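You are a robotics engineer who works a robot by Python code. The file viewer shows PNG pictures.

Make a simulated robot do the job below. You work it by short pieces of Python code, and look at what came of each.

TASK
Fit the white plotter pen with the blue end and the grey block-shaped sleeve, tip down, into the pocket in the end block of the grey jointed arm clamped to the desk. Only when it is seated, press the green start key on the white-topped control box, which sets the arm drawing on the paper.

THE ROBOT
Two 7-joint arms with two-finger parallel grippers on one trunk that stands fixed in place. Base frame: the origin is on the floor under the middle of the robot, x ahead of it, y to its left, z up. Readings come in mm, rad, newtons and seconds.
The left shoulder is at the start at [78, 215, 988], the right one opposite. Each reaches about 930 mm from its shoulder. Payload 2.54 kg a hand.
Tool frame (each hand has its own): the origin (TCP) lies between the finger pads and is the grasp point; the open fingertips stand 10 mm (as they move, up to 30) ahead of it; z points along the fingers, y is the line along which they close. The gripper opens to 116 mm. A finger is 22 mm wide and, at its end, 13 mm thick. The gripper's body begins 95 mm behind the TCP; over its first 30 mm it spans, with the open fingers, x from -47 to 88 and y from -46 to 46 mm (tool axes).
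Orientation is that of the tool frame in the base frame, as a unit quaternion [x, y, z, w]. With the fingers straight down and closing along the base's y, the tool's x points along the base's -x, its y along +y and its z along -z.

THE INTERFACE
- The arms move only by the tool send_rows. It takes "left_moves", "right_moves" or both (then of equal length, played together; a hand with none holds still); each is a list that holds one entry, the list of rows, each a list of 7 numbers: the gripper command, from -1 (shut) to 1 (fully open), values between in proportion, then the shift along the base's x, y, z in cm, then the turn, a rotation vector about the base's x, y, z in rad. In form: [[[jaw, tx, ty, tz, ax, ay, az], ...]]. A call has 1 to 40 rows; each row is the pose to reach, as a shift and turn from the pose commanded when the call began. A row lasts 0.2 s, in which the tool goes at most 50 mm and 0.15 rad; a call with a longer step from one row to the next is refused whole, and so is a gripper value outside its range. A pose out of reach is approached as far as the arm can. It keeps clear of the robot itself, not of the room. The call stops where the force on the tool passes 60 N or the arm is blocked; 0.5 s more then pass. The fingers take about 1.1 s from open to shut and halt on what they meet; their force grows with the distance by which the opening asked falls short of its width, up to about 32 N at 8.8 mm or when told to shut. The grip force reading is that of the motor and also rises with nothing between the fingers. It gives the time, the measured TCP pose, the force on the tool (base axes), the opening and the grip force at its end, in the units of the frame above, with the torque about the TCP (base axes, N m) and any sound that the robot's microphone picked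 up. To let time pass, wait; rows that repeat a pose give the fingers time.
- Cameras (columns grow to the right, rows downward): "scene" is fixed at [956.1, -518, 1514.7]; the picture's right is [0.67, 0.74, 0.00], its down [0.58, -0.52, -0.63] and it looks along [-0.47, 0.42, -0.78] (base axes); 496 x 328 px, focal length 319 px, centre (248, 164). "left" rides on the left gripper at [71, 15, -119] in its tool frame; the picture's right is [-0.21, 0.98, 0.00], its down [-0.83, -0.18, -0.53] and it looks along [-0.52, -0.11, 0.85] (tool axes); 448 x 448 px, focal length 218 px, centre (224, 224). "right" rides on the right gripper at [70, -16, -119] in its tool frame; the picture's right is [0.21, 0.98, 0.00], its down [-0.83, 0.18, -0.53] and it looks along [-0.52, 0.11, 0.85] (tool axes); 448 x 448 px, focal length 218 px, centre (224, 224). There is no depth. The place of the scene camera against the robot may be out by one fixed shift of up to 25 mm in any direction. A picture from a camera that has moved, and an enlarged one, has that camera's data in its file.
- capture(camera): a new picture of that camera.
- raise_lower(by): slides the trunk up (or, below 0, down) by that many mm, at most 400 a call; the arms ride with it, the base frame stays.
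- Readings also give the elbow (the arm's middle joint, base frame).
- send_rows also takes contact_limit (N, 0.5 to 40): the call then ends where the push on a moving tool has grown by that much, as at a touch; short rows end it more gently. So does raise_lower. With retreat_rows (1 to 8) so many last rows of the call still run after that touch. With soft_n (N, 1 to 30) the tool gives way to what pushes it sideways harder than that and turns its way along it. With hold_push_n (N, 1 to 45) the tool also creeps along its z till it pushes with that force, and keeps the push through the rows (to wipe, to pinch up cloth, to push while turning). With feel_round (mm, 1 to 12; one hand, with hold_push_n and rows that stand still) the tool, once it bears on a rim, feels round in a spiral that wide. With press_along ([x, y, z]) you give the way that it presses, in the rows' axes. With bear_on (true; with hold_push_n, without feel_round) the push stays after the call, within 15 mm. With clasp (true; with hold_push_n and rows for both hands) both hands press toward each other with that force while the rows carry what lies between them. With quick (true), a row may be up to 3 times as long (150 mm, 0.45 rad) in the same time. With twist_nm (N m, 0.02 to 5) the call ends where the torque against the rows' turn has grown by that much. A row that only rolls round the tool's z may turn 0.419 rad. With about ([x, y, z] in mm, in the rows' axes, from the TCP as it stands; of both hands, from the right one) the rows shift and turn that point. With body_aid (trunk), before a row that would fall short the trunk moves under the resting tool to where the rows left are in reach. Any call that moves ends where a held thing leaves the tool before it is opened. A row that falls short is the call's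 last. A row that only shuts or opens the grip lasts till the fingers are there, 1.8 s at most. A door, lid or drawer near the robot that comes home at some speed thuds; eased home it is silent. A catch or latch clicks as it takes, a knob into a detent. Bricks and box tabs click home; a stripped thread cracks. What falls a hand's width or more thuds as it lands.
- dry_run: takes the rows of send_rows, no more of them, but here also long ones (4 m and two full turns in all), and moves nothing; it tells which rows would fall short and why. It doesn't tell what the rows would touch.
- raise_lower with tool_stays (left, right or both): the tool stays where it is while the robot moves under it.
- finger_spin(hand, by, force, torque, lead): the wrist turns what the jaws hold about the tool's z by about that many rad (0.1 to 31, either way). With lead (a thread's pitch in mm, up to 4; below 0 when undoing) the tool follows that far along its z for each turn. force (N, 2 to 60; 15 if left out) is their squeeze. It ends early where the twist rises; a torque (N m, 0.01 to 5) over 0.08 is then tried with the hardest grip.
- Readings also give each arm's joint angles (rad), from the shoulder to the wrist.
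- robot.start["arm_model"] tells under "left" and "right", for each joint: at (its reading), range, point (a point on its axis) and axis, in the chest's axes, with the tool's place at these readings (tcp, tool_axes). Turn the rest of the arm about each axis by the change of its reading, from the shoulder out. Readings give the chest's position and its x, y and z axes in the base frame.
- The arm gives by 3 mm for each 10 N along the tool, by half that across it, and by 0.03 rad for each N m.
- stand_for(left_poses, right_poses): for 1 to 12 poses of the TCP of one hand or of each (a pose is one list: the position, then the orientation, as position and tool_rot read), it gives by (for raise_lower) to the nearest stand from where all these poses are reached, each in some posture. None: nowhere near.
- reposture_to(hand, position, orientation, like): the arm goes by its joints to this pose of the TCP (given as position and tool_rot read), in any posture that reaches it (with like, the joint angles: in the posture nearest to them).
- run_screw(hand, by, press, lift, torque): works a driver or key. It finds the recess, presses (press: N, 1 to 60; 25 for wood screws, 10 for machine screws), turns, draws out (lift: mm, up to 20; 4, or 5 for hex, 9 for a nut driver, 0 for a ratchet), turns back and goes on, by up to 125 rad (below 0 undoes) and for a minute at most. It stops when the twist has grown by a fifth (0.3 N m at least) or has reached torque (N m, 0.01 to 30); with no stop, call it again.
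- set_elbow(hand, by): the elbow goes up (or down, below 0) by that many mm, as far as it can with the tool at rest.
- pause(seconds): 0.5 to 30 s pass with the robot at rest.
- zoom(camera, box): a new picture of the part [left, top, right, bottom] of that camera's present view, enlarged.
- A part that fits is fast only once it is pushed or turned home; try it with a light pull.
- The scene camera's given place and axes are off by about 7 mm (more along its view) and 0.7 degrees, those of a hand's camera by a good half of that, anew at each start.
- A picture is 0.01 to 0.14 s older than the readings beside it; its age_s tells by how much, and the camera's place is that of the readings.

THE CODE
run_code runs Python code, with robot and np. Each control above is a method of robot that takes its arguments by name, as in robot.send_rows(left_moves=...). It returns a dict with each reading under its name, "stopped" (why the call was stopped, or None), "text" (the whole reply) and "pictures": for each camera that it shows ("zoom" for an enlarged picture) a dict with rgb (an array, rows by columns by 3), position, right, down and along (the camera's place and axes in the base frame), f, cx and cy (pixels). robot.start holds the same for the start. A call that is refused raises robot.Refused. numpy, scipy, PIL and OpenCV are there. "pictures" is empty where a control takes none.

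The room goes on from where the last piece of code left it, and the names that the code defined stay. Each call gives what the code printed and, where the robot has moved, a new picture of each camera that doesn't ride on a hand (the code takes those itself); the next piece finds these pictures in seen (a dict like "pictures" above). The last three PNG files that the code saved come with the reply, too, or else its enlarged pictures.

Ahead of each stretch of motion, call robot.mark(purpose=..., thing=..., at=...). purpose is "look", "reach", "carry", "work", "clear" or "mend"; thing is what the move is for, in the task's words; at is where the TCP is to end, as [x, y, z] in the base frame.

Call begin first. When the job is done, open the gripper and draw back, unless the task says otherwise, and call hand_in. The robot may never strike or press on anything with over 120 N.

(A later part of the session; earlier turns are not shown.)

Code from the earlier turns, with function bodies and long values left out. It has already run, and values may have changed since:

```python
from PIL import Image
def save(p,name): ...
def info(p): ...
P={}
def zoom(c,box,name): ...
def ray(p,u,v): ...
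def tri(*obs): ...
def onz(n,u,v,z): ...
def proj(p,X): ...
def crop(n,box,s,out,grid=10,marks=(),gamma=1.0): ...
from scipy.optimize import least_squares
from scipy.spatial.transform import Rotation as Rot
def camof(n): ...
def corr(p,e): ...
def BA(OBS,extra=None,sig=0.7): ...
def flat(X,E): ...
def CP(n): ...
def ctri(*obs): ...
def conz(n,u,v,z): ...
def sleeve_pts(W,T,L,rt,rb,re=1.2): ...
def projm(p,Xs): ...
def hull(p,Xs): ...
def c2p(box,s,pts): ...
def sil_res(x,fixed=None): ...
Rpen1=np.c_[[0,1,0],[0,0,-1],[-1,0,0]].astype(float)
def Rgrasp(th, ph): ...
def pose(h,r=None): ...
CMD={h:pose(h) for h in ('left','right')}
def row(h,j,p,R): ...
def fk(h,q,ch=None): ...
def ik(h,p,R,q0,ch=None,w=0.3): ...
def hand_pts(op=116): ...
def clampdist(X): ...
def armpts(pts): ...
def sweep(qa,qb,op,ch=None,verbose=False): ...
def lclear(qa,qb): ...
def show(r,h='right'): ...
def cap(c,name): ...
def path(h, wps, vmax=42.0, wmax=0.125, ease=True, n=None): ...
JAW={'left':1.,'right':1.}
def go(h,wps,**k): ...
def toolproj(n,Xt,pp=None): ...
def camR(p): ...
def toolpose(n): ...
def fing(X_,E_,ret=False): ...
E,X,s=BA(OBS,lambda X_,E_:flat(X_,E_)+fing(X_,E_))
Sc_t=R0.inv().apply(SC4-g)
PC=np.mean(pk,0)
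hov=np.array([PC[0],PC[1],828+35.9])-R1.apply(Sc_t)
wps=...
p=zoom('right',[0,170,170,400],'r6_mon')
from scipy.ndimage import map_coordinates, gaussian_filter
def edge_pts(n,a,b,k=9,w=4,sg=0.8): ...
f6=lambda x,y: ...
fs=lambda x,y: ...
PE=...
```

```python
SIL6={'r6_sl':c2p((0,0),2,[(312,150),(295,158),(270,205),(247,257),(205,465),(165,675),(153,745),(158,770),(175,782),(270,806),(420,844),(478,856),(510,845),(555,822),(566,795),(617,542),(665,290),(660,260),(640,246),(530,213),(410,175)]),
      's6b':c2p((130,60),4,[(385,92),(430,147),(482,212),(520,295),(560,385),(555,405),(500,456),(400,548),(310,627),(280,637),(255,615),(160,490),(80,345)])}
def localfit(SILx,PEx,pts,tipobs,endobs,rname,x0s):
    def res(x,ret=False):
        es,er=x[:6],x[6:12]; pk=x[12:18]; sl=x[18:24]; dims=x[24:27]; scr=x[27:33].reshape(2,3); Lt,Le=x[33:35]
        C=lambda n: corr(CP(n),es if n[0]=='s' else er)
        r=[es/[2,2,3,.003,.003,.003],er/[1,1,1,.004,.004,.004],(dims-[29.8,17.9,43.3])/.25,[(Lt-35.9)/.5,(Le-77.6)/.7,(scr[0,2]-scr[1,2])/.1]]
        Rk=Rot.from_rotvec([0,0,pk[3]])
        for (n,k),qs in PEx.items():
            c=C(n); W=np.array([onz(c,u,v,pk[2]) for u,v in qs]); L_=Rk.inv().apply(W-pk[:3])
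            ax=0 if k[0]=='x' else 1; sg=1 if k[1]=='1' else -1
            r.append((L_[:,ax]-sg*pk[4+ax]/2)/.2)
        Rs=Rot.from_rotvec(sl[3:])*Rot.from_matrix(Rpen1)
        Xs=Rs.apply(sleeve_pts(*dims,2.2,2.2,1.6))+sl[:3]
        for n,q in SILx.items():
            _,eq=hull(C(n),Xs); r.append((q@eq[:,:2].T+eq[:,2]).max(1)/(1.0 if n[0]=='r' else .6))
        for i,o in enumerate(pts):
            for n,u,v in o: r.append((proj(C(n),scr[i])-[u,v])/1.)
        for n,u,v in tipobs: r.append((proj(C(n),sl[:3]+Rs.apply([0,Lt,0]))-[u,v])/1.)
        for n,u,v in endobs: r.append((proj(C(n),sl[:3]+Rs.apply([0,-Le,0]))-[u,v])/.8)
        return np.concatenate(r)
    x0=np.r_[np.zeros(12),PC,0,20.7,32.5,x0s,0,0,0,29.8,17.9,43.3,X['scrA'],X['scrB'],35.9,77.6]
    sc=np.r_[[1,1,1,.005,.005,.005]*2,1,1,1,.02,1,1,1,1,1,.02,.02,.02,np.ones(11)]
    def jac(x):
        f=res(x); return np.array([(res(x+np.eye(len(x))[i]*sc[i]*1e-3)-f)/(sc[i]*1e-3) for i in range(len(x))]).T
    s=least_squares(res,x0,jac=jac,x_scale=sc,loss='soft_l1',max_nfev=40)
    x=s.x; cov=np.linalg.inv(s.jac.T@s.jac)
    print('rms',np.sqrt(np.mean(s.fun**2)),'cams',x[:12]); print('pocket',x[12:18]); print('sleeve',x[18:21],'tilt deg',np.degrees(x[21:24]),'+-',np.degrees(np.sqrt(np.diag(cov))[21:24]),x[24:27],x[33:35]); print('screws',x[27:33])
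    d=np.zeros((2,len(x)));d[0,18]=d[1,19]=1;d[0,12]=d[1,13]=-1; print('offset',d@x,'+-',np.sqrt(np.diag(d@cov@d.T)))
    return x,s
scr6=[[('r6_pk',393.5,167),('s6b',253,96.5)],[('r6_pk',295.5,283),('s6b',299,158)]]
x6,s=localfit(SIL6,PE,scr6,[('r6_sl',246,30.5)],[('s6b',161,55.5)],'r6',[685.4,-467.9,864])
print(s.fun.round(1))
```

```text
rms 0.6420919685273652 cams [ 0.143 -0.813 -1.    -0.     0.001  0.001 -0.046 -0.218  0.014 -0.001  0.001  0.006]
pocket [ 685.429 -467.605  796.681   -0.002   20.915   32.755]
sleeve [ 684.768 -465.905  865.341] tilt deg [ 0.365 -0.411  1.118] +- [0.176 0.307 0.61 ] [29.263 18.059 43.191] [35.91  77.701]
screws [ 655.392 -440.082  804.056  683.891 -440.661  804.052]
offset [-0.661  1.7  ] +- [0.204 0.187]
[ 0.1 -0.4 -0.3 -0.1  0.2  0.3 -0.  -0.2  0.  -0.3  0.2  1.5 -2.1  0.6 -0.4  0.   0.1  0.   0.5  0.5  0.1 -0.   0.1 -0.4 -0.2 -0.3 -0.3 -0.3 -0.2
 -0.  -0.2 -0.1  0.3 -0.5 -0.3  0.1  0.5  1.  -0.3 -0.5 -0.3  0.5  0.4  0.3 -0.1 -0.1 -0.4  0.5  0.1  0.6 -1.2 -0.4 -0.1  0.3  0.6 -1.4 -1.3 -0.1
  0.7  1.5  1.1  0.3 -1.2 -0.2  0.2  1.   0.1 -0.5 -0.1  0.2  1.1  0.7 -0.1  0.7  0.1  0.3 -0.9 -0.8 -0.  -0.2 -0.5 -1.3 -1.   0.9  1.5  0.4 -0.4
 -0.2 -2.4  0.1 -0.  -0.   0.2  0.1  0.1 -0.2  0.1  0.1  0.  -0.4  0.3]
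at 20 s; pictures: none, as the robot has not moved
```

```python
def penmove(dp,drv):
    p0,Rc=CMD['right']; c=p0+Rc.apply(Sc_t); Rn=Rot.from_rotvec(np.radians(drv))*Rc
    return c+np.array(dp)-Rn.apply(Sc_t),Rn
p2,R2=penmove([0.5,-1.1,-42],[-0.3,0.3,-0.9])
r=go('right',[(-1,p2,R2)],vmax=12)
cap('right','r7'); zoom('right',[195,70,305,180],'r7_pk'); zoom('scene',[160,262,212,314],'s7')
crop('r7_pk',(0,0,448,448),2,'a.png',grid=20,gamma=.6)
crop('s7',(100,0,420,328),3,'b.png',grid=20,gamma=.7)
```

```text
t 21.0 stopped None
   position [661.1, -470.4, 879.3]
   tool_rot [-0.043, 0.869, 0.023, 0.492]
   wrist_force [-0.3, -0.6, 0.1]
   ft_torque [-0.01, 0.0, -0.01]
   opening 9.2
   gripper_force 31.6
   joint angles [2.15, 1.473, -2.168, 1.763, -1.817, 0.539, -2.798]
   elbow [125.7, -561.0, 1009.6]
   chest [47.2, 0.6, 990.6] [("right joints allow a turn about the tool's z of", [5.76, -0.175]), ('trunk travel left (down, up)', [-225.0, 64.0])]
r7_pk (448, 448, 3) {'position': [523.9, -499.3, 880.1], 'right': [-0.2048, 0.9613, -0.1847], 'down': [-0.0486, 0.1784, 0.9828], 'along': [0.9776, 0.2103, 0.0102], 'f': 886.3, 'cx': 118.1, 'cy': 627.2, 'age_s': 0.033}
s7 (328, 496, 3) {'position': [956.1, -518.0, 1514.7], 'right': [0.671, 0.7415, 0.0], 'down': [0.5752, -0.5206, -0.6309], 'along': [-0.4678, 0.4234, -0.7758], 'f': 2011.1, 'cx': 639.1, 'cy': -618.2, 'age_s': 0.109}
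at 21 s; pictures: scene, s7.png, a.png, b.png
```

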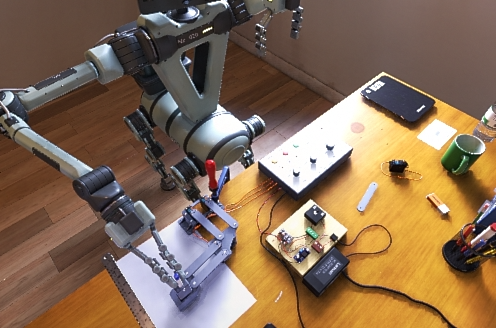

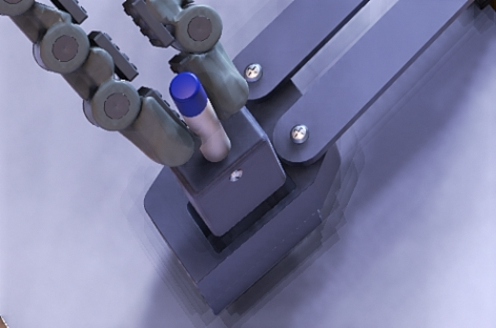

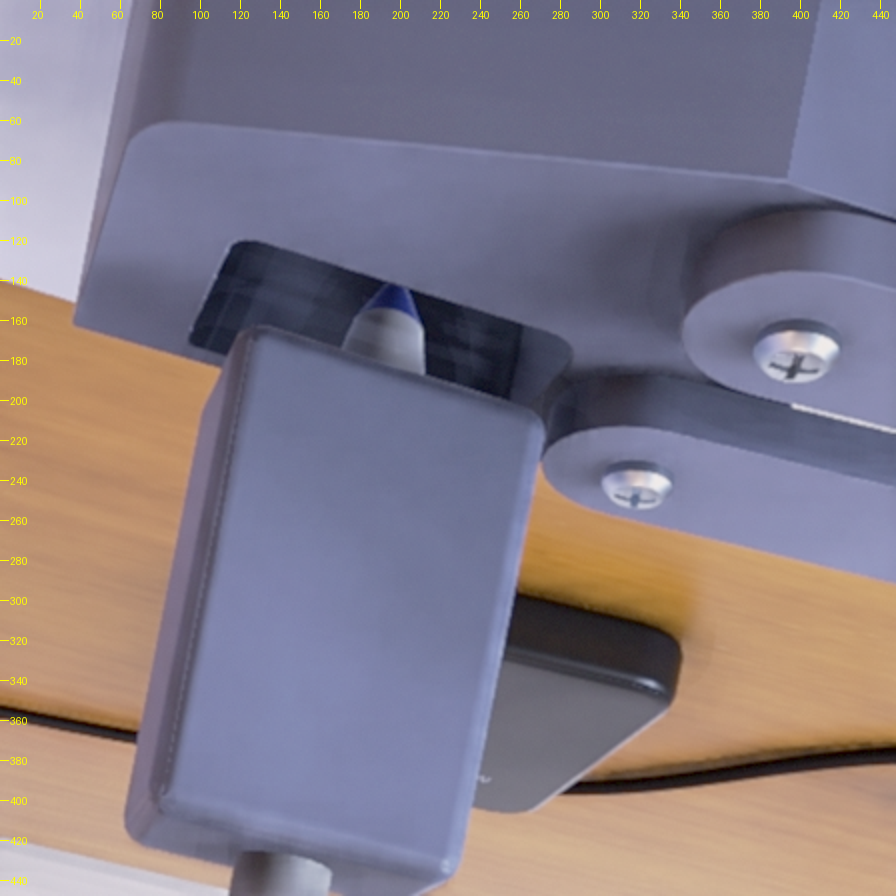

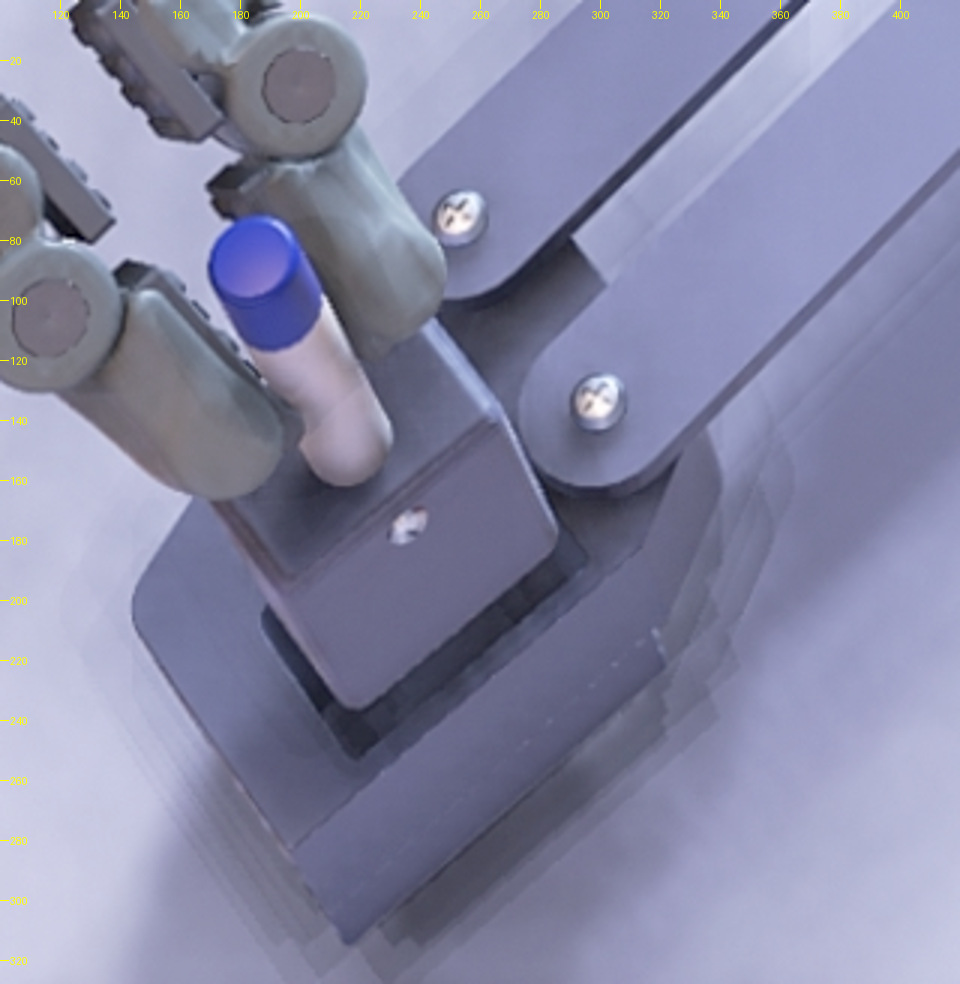

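```python
def remap(src,dst,uv):
    a,b=P[src],P[dst]; uv=np.atleast_2d(np.array(uv,float)); return (uv-[a['cx'],a['cy']])/a['f']*b['f']+[b['cx'],b['cy']]
PE7={k:v for k,v in PE.items() if k[0]=='s6b'}
PE7[('r7_pk','x0')]=edge_pts('r7_pk',f6(275,246),f6(545,331),6,3)
PE7[('r7_pk','y0')]=edge_pts('r7_pk',f6(196,328),f6(228,255),4,3)
PE7[('r7_pk','x1')]=edge_pts('r7_pk',f6(202,348),f6(218,353),2,2)
SIL7={'r7_pk':remap('r6_sl','r7_pk',SIL6['r6_sl']),
      's7':c2p((100,0),3,[(440,320),(470,362),(505,412),(535,478),(557,528),(552,548),(500,592),(400,680),(362,709),(342,704),(300,640),(215,505)])}
scr7=[[('r7_pk',397.5,183),('s6b',253,96.5)],[('r7_pk',317.5,247.5),('s6b',299,158)]]
tp=remap('r6_sl','r7_pk',[246,30.5])[0]
x7,s=localfit(SIL7,PE7,scr7,[('r7_pk',*tp)],[('s7',184.7,85.5)],'r7',[685.4,-467.9,823])
crop('r7_pk',(0,0,448,448),2,'a.png',grid=20,gamma=.6,marks=[q for k,v in PE7.items() if k[0]=='r7_pk' for q in v]+list(SIL7['r7_pk']))
```

```text
rms 0.5383259868638313 cams [ 0.114  0.023 -0.949  0.     0.     0.     0.051 -0.065 -0.064 -0.     0.001  0.001]
pocket [ 686.148 -467.886  797.044    0.001   21.039   32.774]
sleeve [ 685.984 -467.46   824.205] tilt deg [ 0.197 -0.38  -0.395] +- [0.169 0.303 0.655] [29.421 17.955 43.283] [35.958 77.579]
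screws [ 656.142 -440.307  804.391  684.616 -440.972  804.383]
offset [-0.164  0.426] +- [0.174 0.111]
at 21 s; pictures: a.png
```

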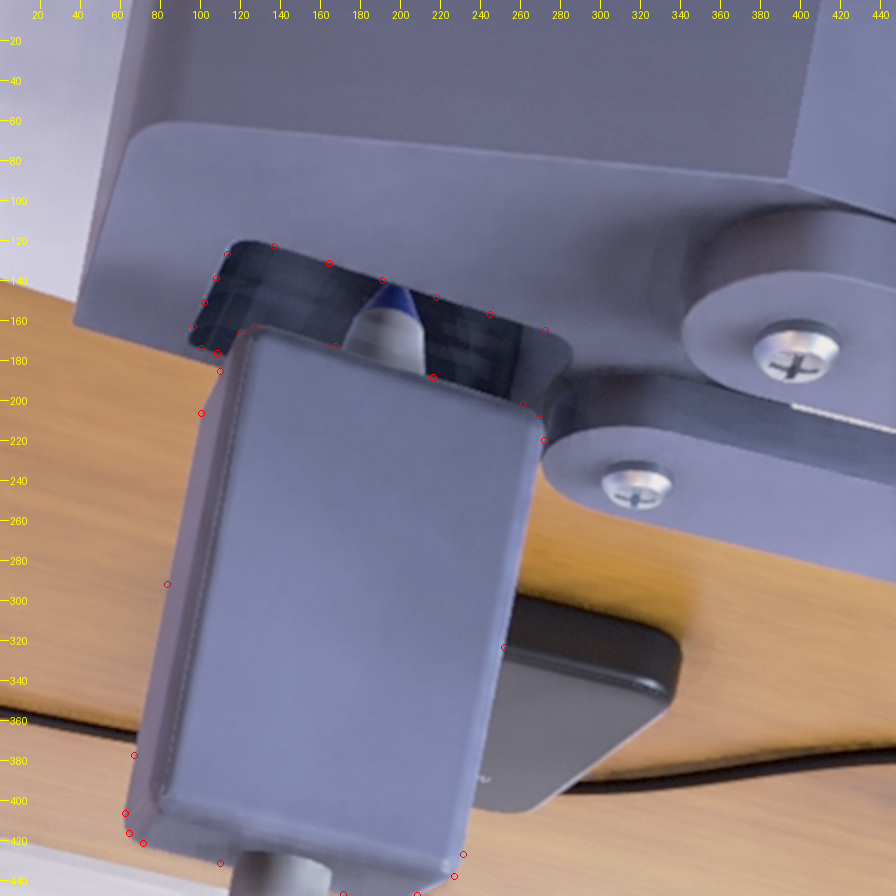

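```python
# depth of the step seen inside the pocket
for z in (775,770,765,760): print(z,conz('s6b',*fs(440,688),z),conz('s6b',*fs(385,735),z))
p0,Rc=CMD['right']
p3,R3=penmove([0.15,-0.4,0],[-0.1,0.2,0.0])
ds=[1.5,3.2,5,6.8,8.8,11.5,15,19,23,26.5,29.5,31.5,33,34.3,35.6,36.9,38.1,39.3,40.5,41.7,42.9,44]
rows=[row('right',-1,p3-[0,0,d],R3) for d in ds]
robot.mark(purpose='carry',thing='white plotter pen',at=(p3-[0,0,39]).round().tolist())
r=robot.send_rows(right_moves=[rows],contact_limit=3); show(r)
cap('right','r8'); zoom('right',[185,70,315,200],'r8_pk'); zoom('scene',[160,262,212,314],'s8')
```

```text
775 [ 681.4 -466.6  775. ] [ 681.5 -474.4  775. ]
770 [ 679.6 -466.3  770. ] [ 679.7 -474.2  770. ]
765 [ 677.8 -466.   765. ] [ 677.9 -474.   765. ]
760 [ 676.  -465.7  760. ] [ 676.1 -473.8  760. ]
t 25.7 stopped stopped in row 21 (right hand): the force on the tool changed by as much as was asked; the commanded pose now lies on the row's line, as far along as the tool got
   position [660.5, -471.9, 839.0]
   tool_rot [-0.045, 0.871, 0.02, 0.489]
   wrist_force [-0.2, -0.1, 0.7]
   ft_torque [0.05, -0.05, -0.04]
   opening 9.2
   gripper_force 31.6
   joint angles [2.068, 1.464, -2.189, 1.754, -1.901, 0.45, -2.733]
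   elbow [133.1, -562.3, 1005.9]
   chest [47.1, 0.7, 990.6] [("right joints allow a turn about the tool's z of", [5.76, -0.349]), ('trunk travel left (down, up)', [-227.0, 62.0]), ('stopped in row 21 (right hand)', "the force on the tool changed by as much as was asked; the commanded pose now lies on the row's line, as far along as the tool got")]
r8_pk (448, 448, 3) {'position': [524.0, -500.2, 841.5], 'right': [-0.2068, 0.9597, -0.1904], 'down': [-0.0436, 0.1854, 0.9817], 'along': [0.9774, 0.2113, 0.0035], 'f': 749.9, 'cx': 134.4, 'cy': 530.7, 'age_s': 0.034}
s8 (328, 496, 3) {'position': [956.1, -518.0, 1514.7], 'right': [0.671, 0.7415, 0.0], 'down': [0.5752, -0.5206, -0.6309], 'along': [-0.4678, 0.4234, -0.7758], 'f': 2011.1, 'cx': 639.1, 'cy': -618.2, 'age_s': 0.077}
at 26 s; pictures: scene, r8.png, r8_pk.png, s8.png
```

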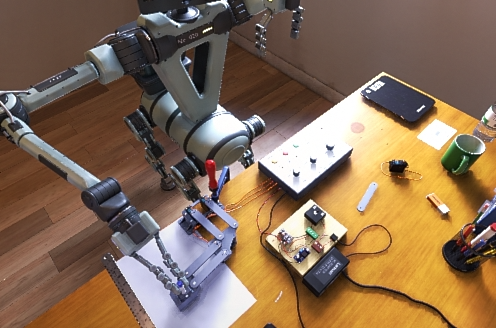

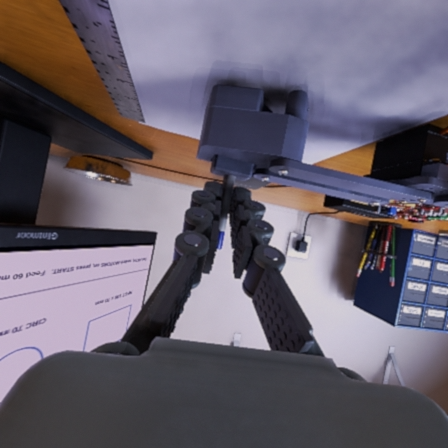

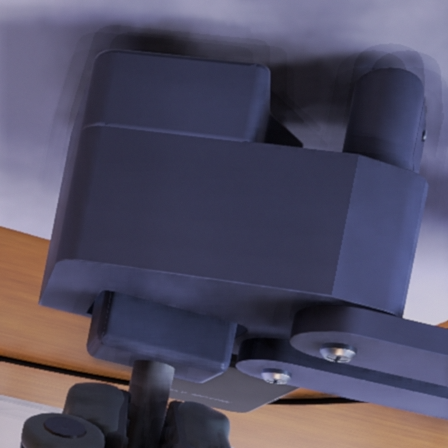

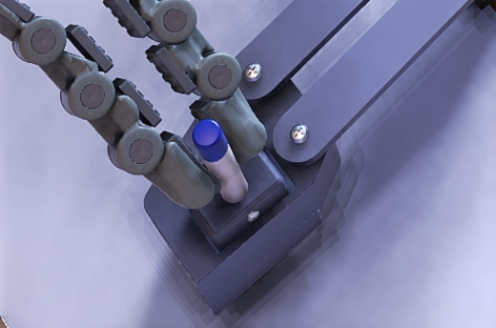

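```python
pm,Rmm=pose('right'); print(pm, p3)
CMD['right']=(np.array([p3[0],p3[1],pm[2]-0.3]),R3)
# blue end height from the scene view, on the pocket's axis
C7=corr(CP('s8'),x7[:6])
for z in (860,861,862,863,864): print(z,proj(C7,[686.1,-467.9,z]))
crop('s8',(160,90,320,280),5,'a.png',grid=10,gamma=.7)
p0=CMD['right'][0]; zt=R3.apply([0,0,1])
KEY=X['grn'].copy(); RLd=Rot.from_quat([0,1,0,0]); hovL=KEY+[0,0,30+45]
wR=[(-.45,p0-22*zt+[0,0,6],R3),(-.3,p0+[-55,-6,60],R3),(-.2,p0+[-95,-15,140],R3)]
JAW['right']=-.45
rowsR=[row('right',-.45,p0,R3)]+path('right',wR,vmax=24)
rowsL=path('left',[(-.4,[490,55,985],RLd),(-1,hovL,RLd)],n=len(rowsR)-1); rowsL=[row('left',1,*CMD['left'])]+rowsL
print(len(rowsR),len(rowsL)); print(robot.dry_run(right_moves=[rowsR],left_moves=[rowsL])['text'])
```

```text
[ 660.5 -471.9  839. ] [ 660.059 -471.227  878.729]
860 [209.161 133.992]
861 [208.623 132.93 ]
862 [208.085 131.865]
863 [207.545 130.797]
864 [207.004 129.727]
11 11
every row is in reach
at 26 s; pictures: scene, a.png
```

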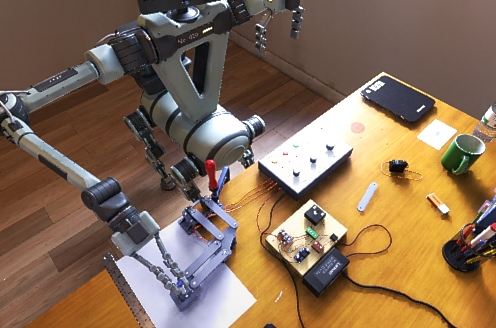

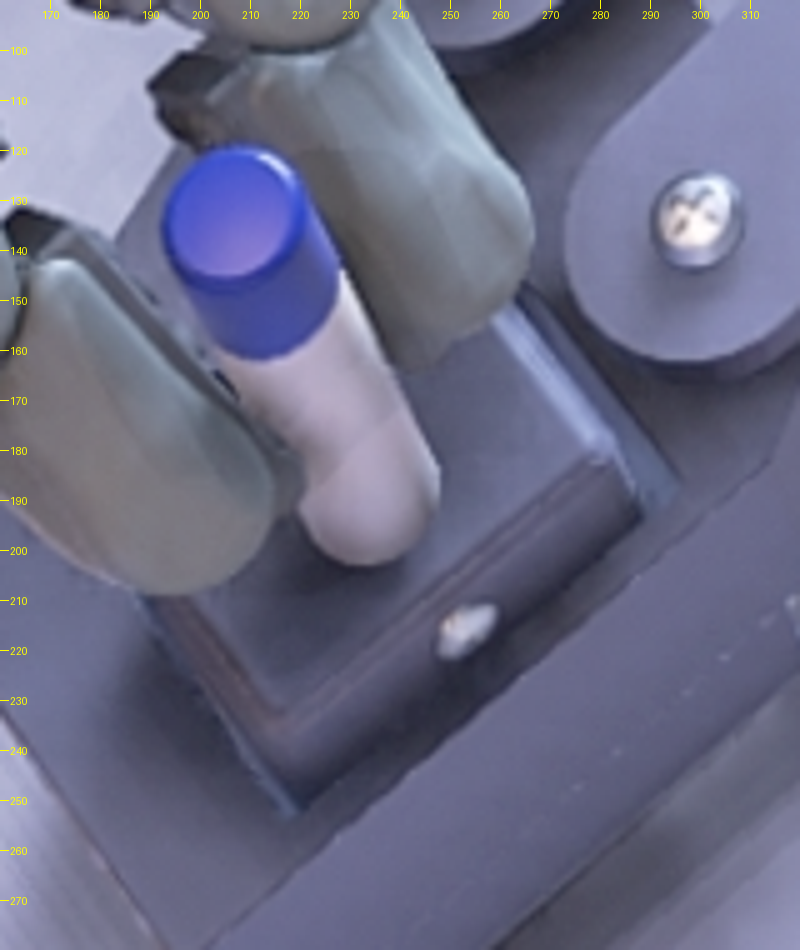

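```python
robot.mark(purpose='clear',thing='white plotter pen',at=wR[-1][1].round().tolist())
r=robot.send_rows(right_moves=[[[-.45,0,0,0,0,0,0]]]); show(r)
assert r['right_opening']>26
r=robot.send_rows(right_moves=[rowsR[1:]],left_moves=[rowsL[1:]]); show(r); show(r,'left')
CMD['right']=(wR[-1][1],R3); CMD['left']=(hovL,RLd); JAW['right']=-.2; JAW['left']=-1
cap('left','l9'); zoom('scene',[160,262,212,314],'s9'); cap('right','r9')
```

```text
t 26.5 stopped None
   position [660.5, -471.9, 838.9]
   tool_rot [-0.045, 0.871, 0.02, 0.489]
   wrist_force [-1.0, 0.6, -1.0]
   ft_torque [-0.02, -0.03, -0.04]
   opening 32.0
   gripper_force 0.5
   joint angles [2.068, 1.464, -2.189, 1.754, -1.901, 0.45, -2.733]
   elbow [133.1, -562.3, 1005.9]
   chest [47.2, 0.6, 990.6] [("right joints allow a turn about the tool's z of", [5.76, -0.349]), ('trunk travel left (down, up)', [-227.0, 62.0])]
t 29.6 stopped None
   position [565.1, -487.0, 978.5]
   tool_rot [-0.043, 0.872, 0.02, 0.487]
   wrist_force [-0.1, 0.2, 0.3]
   ft_torque [-0.01, 0.0, 0.0]
   opening 46.0
   gripper_force 0.0
   joint angles [2.243, 1.709, -1.84, 1.941, -1.677, 0.967, -2.964]
   elbow [56.7, -563.2, 967.4]
   chest [47.2, 0.6, 990.4] [("left joints allow a turn about the tool's z of", [4.189, -1.92]), ("right joints allow a turn about the tool's z of", [5.934, 0.0]), ('trunk travel left (down, up)', [-227.0, 62.0])]
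t 29.6 stopped None
   position [548.6, 34.7, 867.9]
   tool_rot [0.0, 1.0, -0.001, -0.002]
   wrist_force [-0.8, 0.0, 0.0]
   ft_torque [-0.01, 0.01, 0.01]
   opening 0.0
   gripper_force 26.1
   joint angles [1.908, 0.41, -1.709, 1.574, 1.881, -1.573, 1.143]
   elbow [391.3, 338.4, 1093.3]
   chest [47.2, 0.6, 990.4] [("left joints allow a turn about the tool's z of", [4.189, -1.92]), ("right joints allow a turn about the tool's z of", [5.934, 0.0]), ('trunk travel left (down, up)', [-227.0, 62.0])]
s9 (328, 496, 3) {'position': [956.1, -518.0, 1514.7], 'right': [0.671, 0.7415, 0.0], 'down': [0.5752, -0.5206, -0.6309], 'along': [-0.4678, 0.4234, -0.7758], 'f': 2011.1, 'cx': 639.1, 'cy': -618.2, 'age_s': 0.08}
at 30 s; pictures: scene, l9.png, s9.png, r9.png
```

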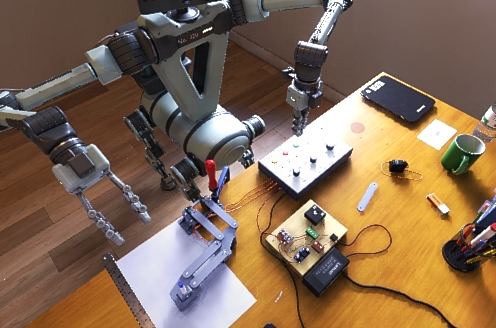

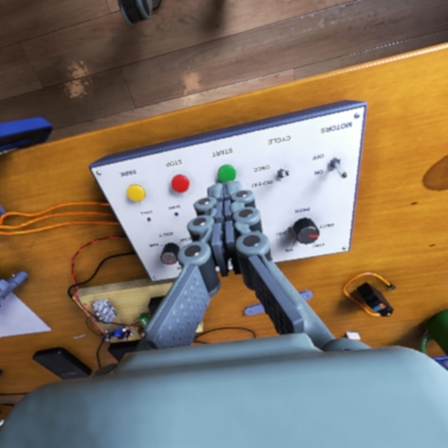

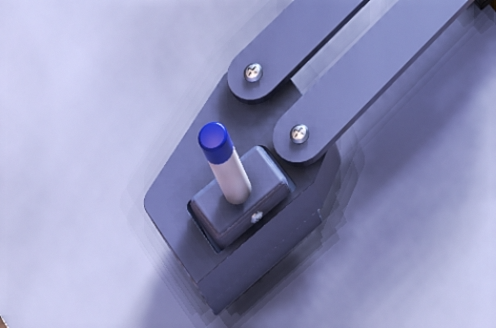

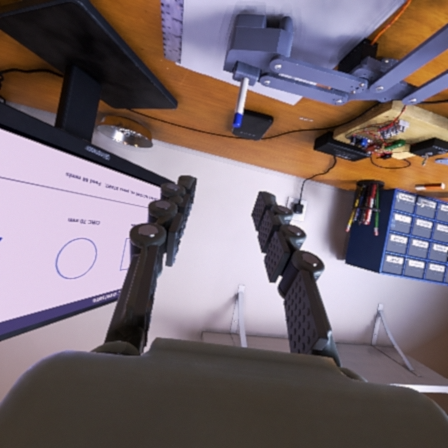

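```python
zoom('right',[205,10,315,140],'r9_pk'); zoom('left',[165,130,305,270],'l9_key'); zoom('scene',[262,105,332,175],'s9_key')
pl,Rl=pose('left')
mk=[proj(CP('l9_key'),X[k]) for k in('grn','red')]+[list(projm(CP('l9_key'),Rl.apply([[-11,0,30],[11,0,30]])+pl))]+[list(projm(CP('l9_key'),Rl.apply([[11,-13,30],[11,13,30]])+pl))]
crop('l9_key',(0,0,448,448),2,'a.png',grid=20,marks=mk)
crop('r9_pk',(0,0,448,448),2,'b.png',grid=20,gamma=.7)
crop('s9_key',(100,0,420,328),3,'c.png',grid=20,marks=[proj(CP('s9_key'),X['grn']),proj(CP('s9_key'),pl+Rl.apply([0,0,30]))])
```

```text
r9_pk (448, 448, 3) {'position': [428.0, -513.0, 981.4], 'right': [-0.2046, 0.9606, -0.1884], 'down': [-0.04, 0.1842, 0.9821], 'along': [0.978, 0.2085, 0.0006], 'f': 749.9, 'cx': 99.9, 'cy': 737.5, 'age_s': 0.037}
l9_key (448, 448, 3) {'position': [477.2, 50.0, 985.7], 'right': [0.2109, 0.9775, -0.0004], 'down': [0.8283, -0.1784, 0.5312], 'along': [0.5192, -0.1124, -0.8473], 'f': 696.3, 'cx': 188.8, 'cy': 300.8, 'age_s': 0.039}
s9_key (328, 496, 3) {'position': [956.1, -518.0, 1514.7], 'right': [0.671, 0.7415, 0.0], 'down': [0.5752, -0.5206, -0.6309], 'along': [-0.4678, 0.4234, -0.7758], 'f': 1494.0, 'cx': 18.4, 'cy': 276.5, 'age_s': 0.08}
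at 30 s; pictures: a.png, b.png, c.png
```

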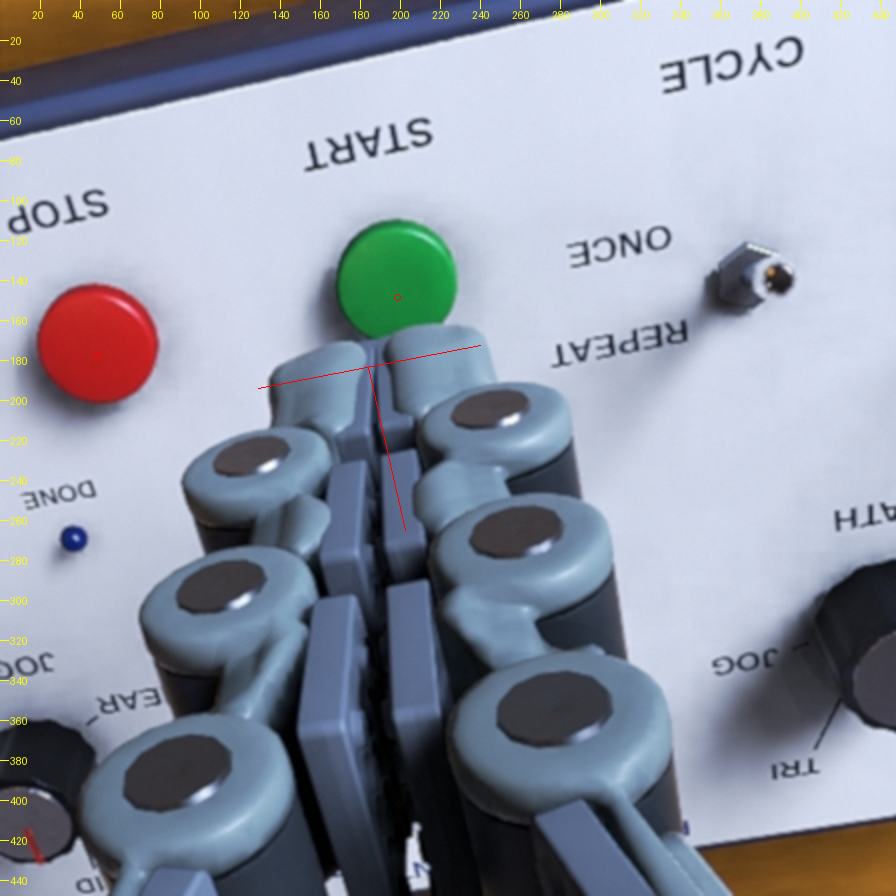

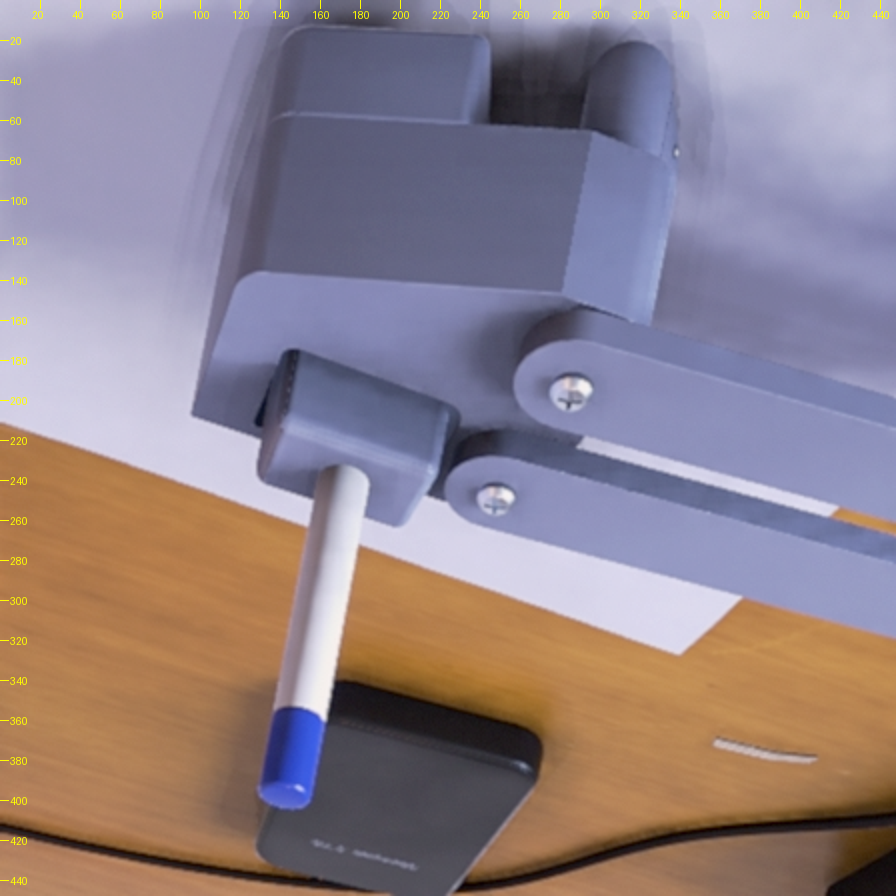

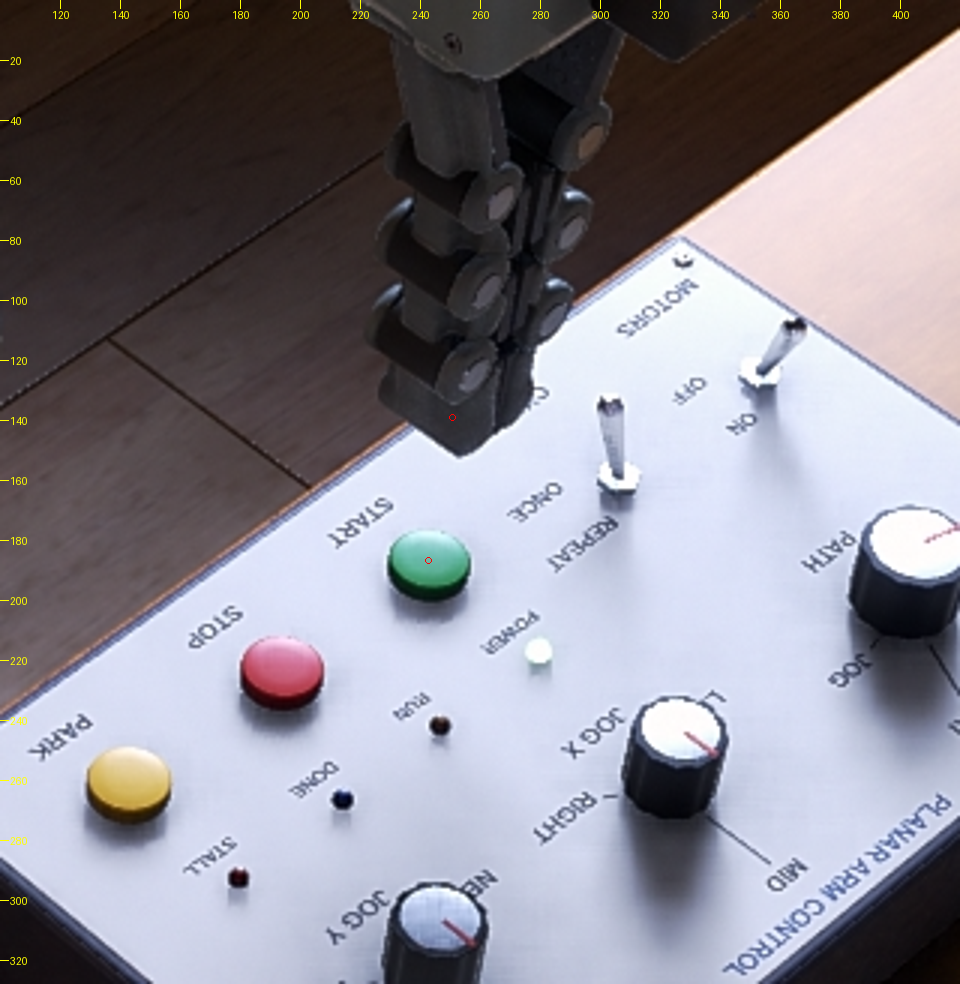

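```python
print('end',ctri(('r9_pk',142.5,397),('s9',212,136)),'scrB',ctri(('r9_pk',247.5,250.5),('s9',299,133)))
k0=np.array([KEY[0]+0.3,KEY[1]+0.8,KEY[2]+30])
dzs=[40,33,26,19,13,8,5,3,1.6,0.3,-1,-2.2,-3.4,-4.6,-5.8,-7]
rows=[row('left',-1,k0+[0,0,d],RLd) for d in dzs]
back=[[0,0,0],[0,0,14],[-4,2,40],[-14,6,75],[-28,12,110],[-38,16,130]]
rows+=[row('left',-1,k0+b,RLd) for b in back]
robot.mark(purpose='work',thing='green start key',at=(k0-[0,0,3]).round().tolist())
r=robot.send_rows(left_moves=[rows],contact_limit=7,retreat_rows=len(back)); show(r,'left')
print([l for l in r['text'].split('\n') if not l.startswith(('left_','right_'))])
zoom('scene',[262,125,332,195],'s10_key'); zoom('scene',[120,215,270,328],'s10')
```

```text
end (array([ 687.5, -467.3,  861.8]), [0.4, 0.4]) scrB (array([ 683.7, -440.8,  802.8]), [0.0, 0.0])
t 35.3 stopped None
   position [508.3, 50.7, 955.1]
   tool_rot [0.0, 1.0, -0.002, 0.002]
   wrist_force [-0.2, 0.3, -0.4]
   ft_torque [-0.04, 0.03, 0.01]
   opening 0.0
   gripper_force 26.5
   joint angles [2.04, 0.471, -1.611, 1.63, 2.0, -1.712, 1.185]
   elbow [366.7, 353.7, 1132.3]
   chest [47.8, -0.4, 989.1] [("left joints allow a turn about the tool's z of", [4.189, -2.269]), ('a touch in row 16; it went on from row 17', ''), ('trunk travel left (down, up)', [-226.0, 63.0]), ('heard', 'click')]
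['time_s: 35.3', "left joints allow a turn about the tool's z of: [4.189, -2.269]", 'a touch in row 16; it went on from row 17', 'trunk travel left (down, up): [-226.0, 63.0]', 'chest position: [47.8, -0.4, 989.1]', 'chest axes: [[1.0, 0.0, 0.0], [0.0, 1.0, 0.0001], [0.0, -0.0001, 1.0]]', 'heard: click']
s10_key (328, 496, 3) {'position': [956.1, -518.0, 1514.7], 'right': [0.671, 0.7415, 0.0], 'down': [0.5752, -0.5206, -0.6309], 'along': [-0.4678, 0.4234, -0.7758], 'f': 1494.0, 'cx': 18.4, 'cy': 182.7, 'age_s': 0.106}
s10 (328, 496, 3) {'position': [956.1, -518.0, 1514.7], 'right': [0.671, 0.7415, 0.0], 'down': [0.5752, -0.5206, -0.6309], 'along': [-0.4678, 0.4234, -0.7758], 'f': 925.5, 'cx': 401.8, 'cy': -148.0, 'age_s': 0.066}
at 36 s; pictures: scene, s10_key.png, s10.png
```

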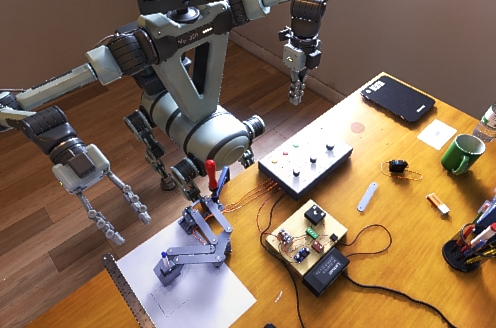

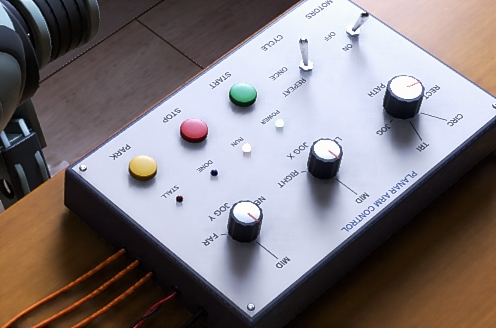

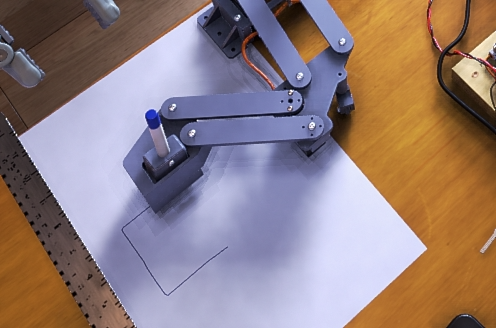

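```python
CMD['left']=pose('left'); tl=np.array([455,70,1010.])
robot.mark(purpose='clear',thing='green start key',at=tl.tolist())
rl=path('left',[(1,tl,RLd)],n=6)
rr=[[float(j),0,0,0,0,0,0] for j in np.linspace(0,1,len(rl))]
r=robot.send_rows(left_moves=[rl],right_moves=[rr]); show(r,'left')
r=robot.pause(seconds=4); print(r['time_s'],r.get('heard'),r['left_opening'],r['right_opening'])
zoom('scene',[262,125,332,195],'s11_key'); zoom('scene',[120,215,270,328],'s11')
```

```text
t 37.3 stopped None
   position [455.7, 73.2, 1011.8]
   tool_rot [-0.001, 1.0, 0.003, 0.0]
   wrist_force [-0.3, 0.6, -0.6]
   ft_torque [0.0, -0.01, 0.01]
   opening 116.1
   gripper_force 0.0
   joint angles [2.15, 0.543, -1.546, 1.726, 2.122, -1.803, 1.257]
   elbow [334.0, 378.7, 1160.4]
   chest [48.4, 0.1, 990.1] [("left joints allow a turn about the tool's z of", [4.363, -2.269]), ("right joints allow a turn about the tool's z of", [5.934, 0.0]), ('trunk travel left (down, up)', [-226.0, 63.0])]
41.3 None 116.1 115.9
s11_key (328, 496, 3) {'position': [956.1, -518.0, 1514.7], 'right': [0.671, 0.7415, 0.0], 'down': [0.5752, -0.5206, -0.6309], 'along': [-0.4678, 0.4234, -0.7758], 'f': 1494.0, 'cx': 18.4, 'cy': 182.7, 'age_s': 0.062}
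s11 (328, 496, 3) {'position': [956.1, -518.0, 1514.7], 'right': [0.671, 0.7415, 0.0], 'down': [0.5752, -0.5206, -0.6309], 'along': [-0.4678, 0.4234, -0.7758], 'f': 925.5, 'cx': 401.8, 'cy': -148.0, 'age_s': 0.062}
at 41 s; pictures: scene, s11_key.png, s11.png
```

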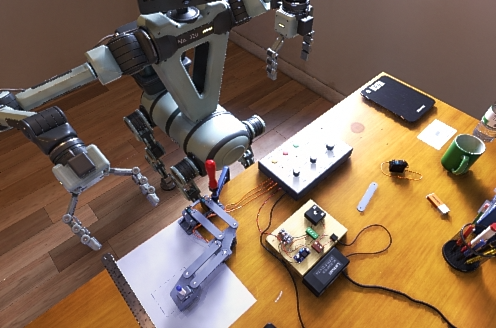

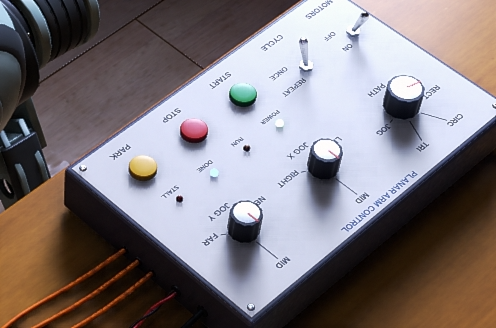

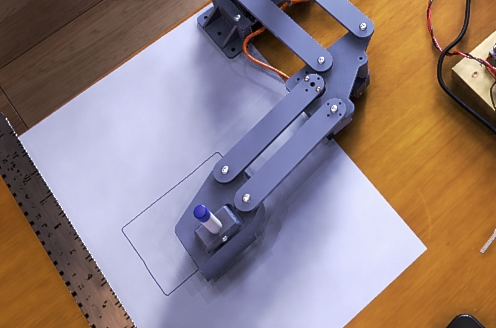

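Request:
hand_in()

```text
Handed in.
```

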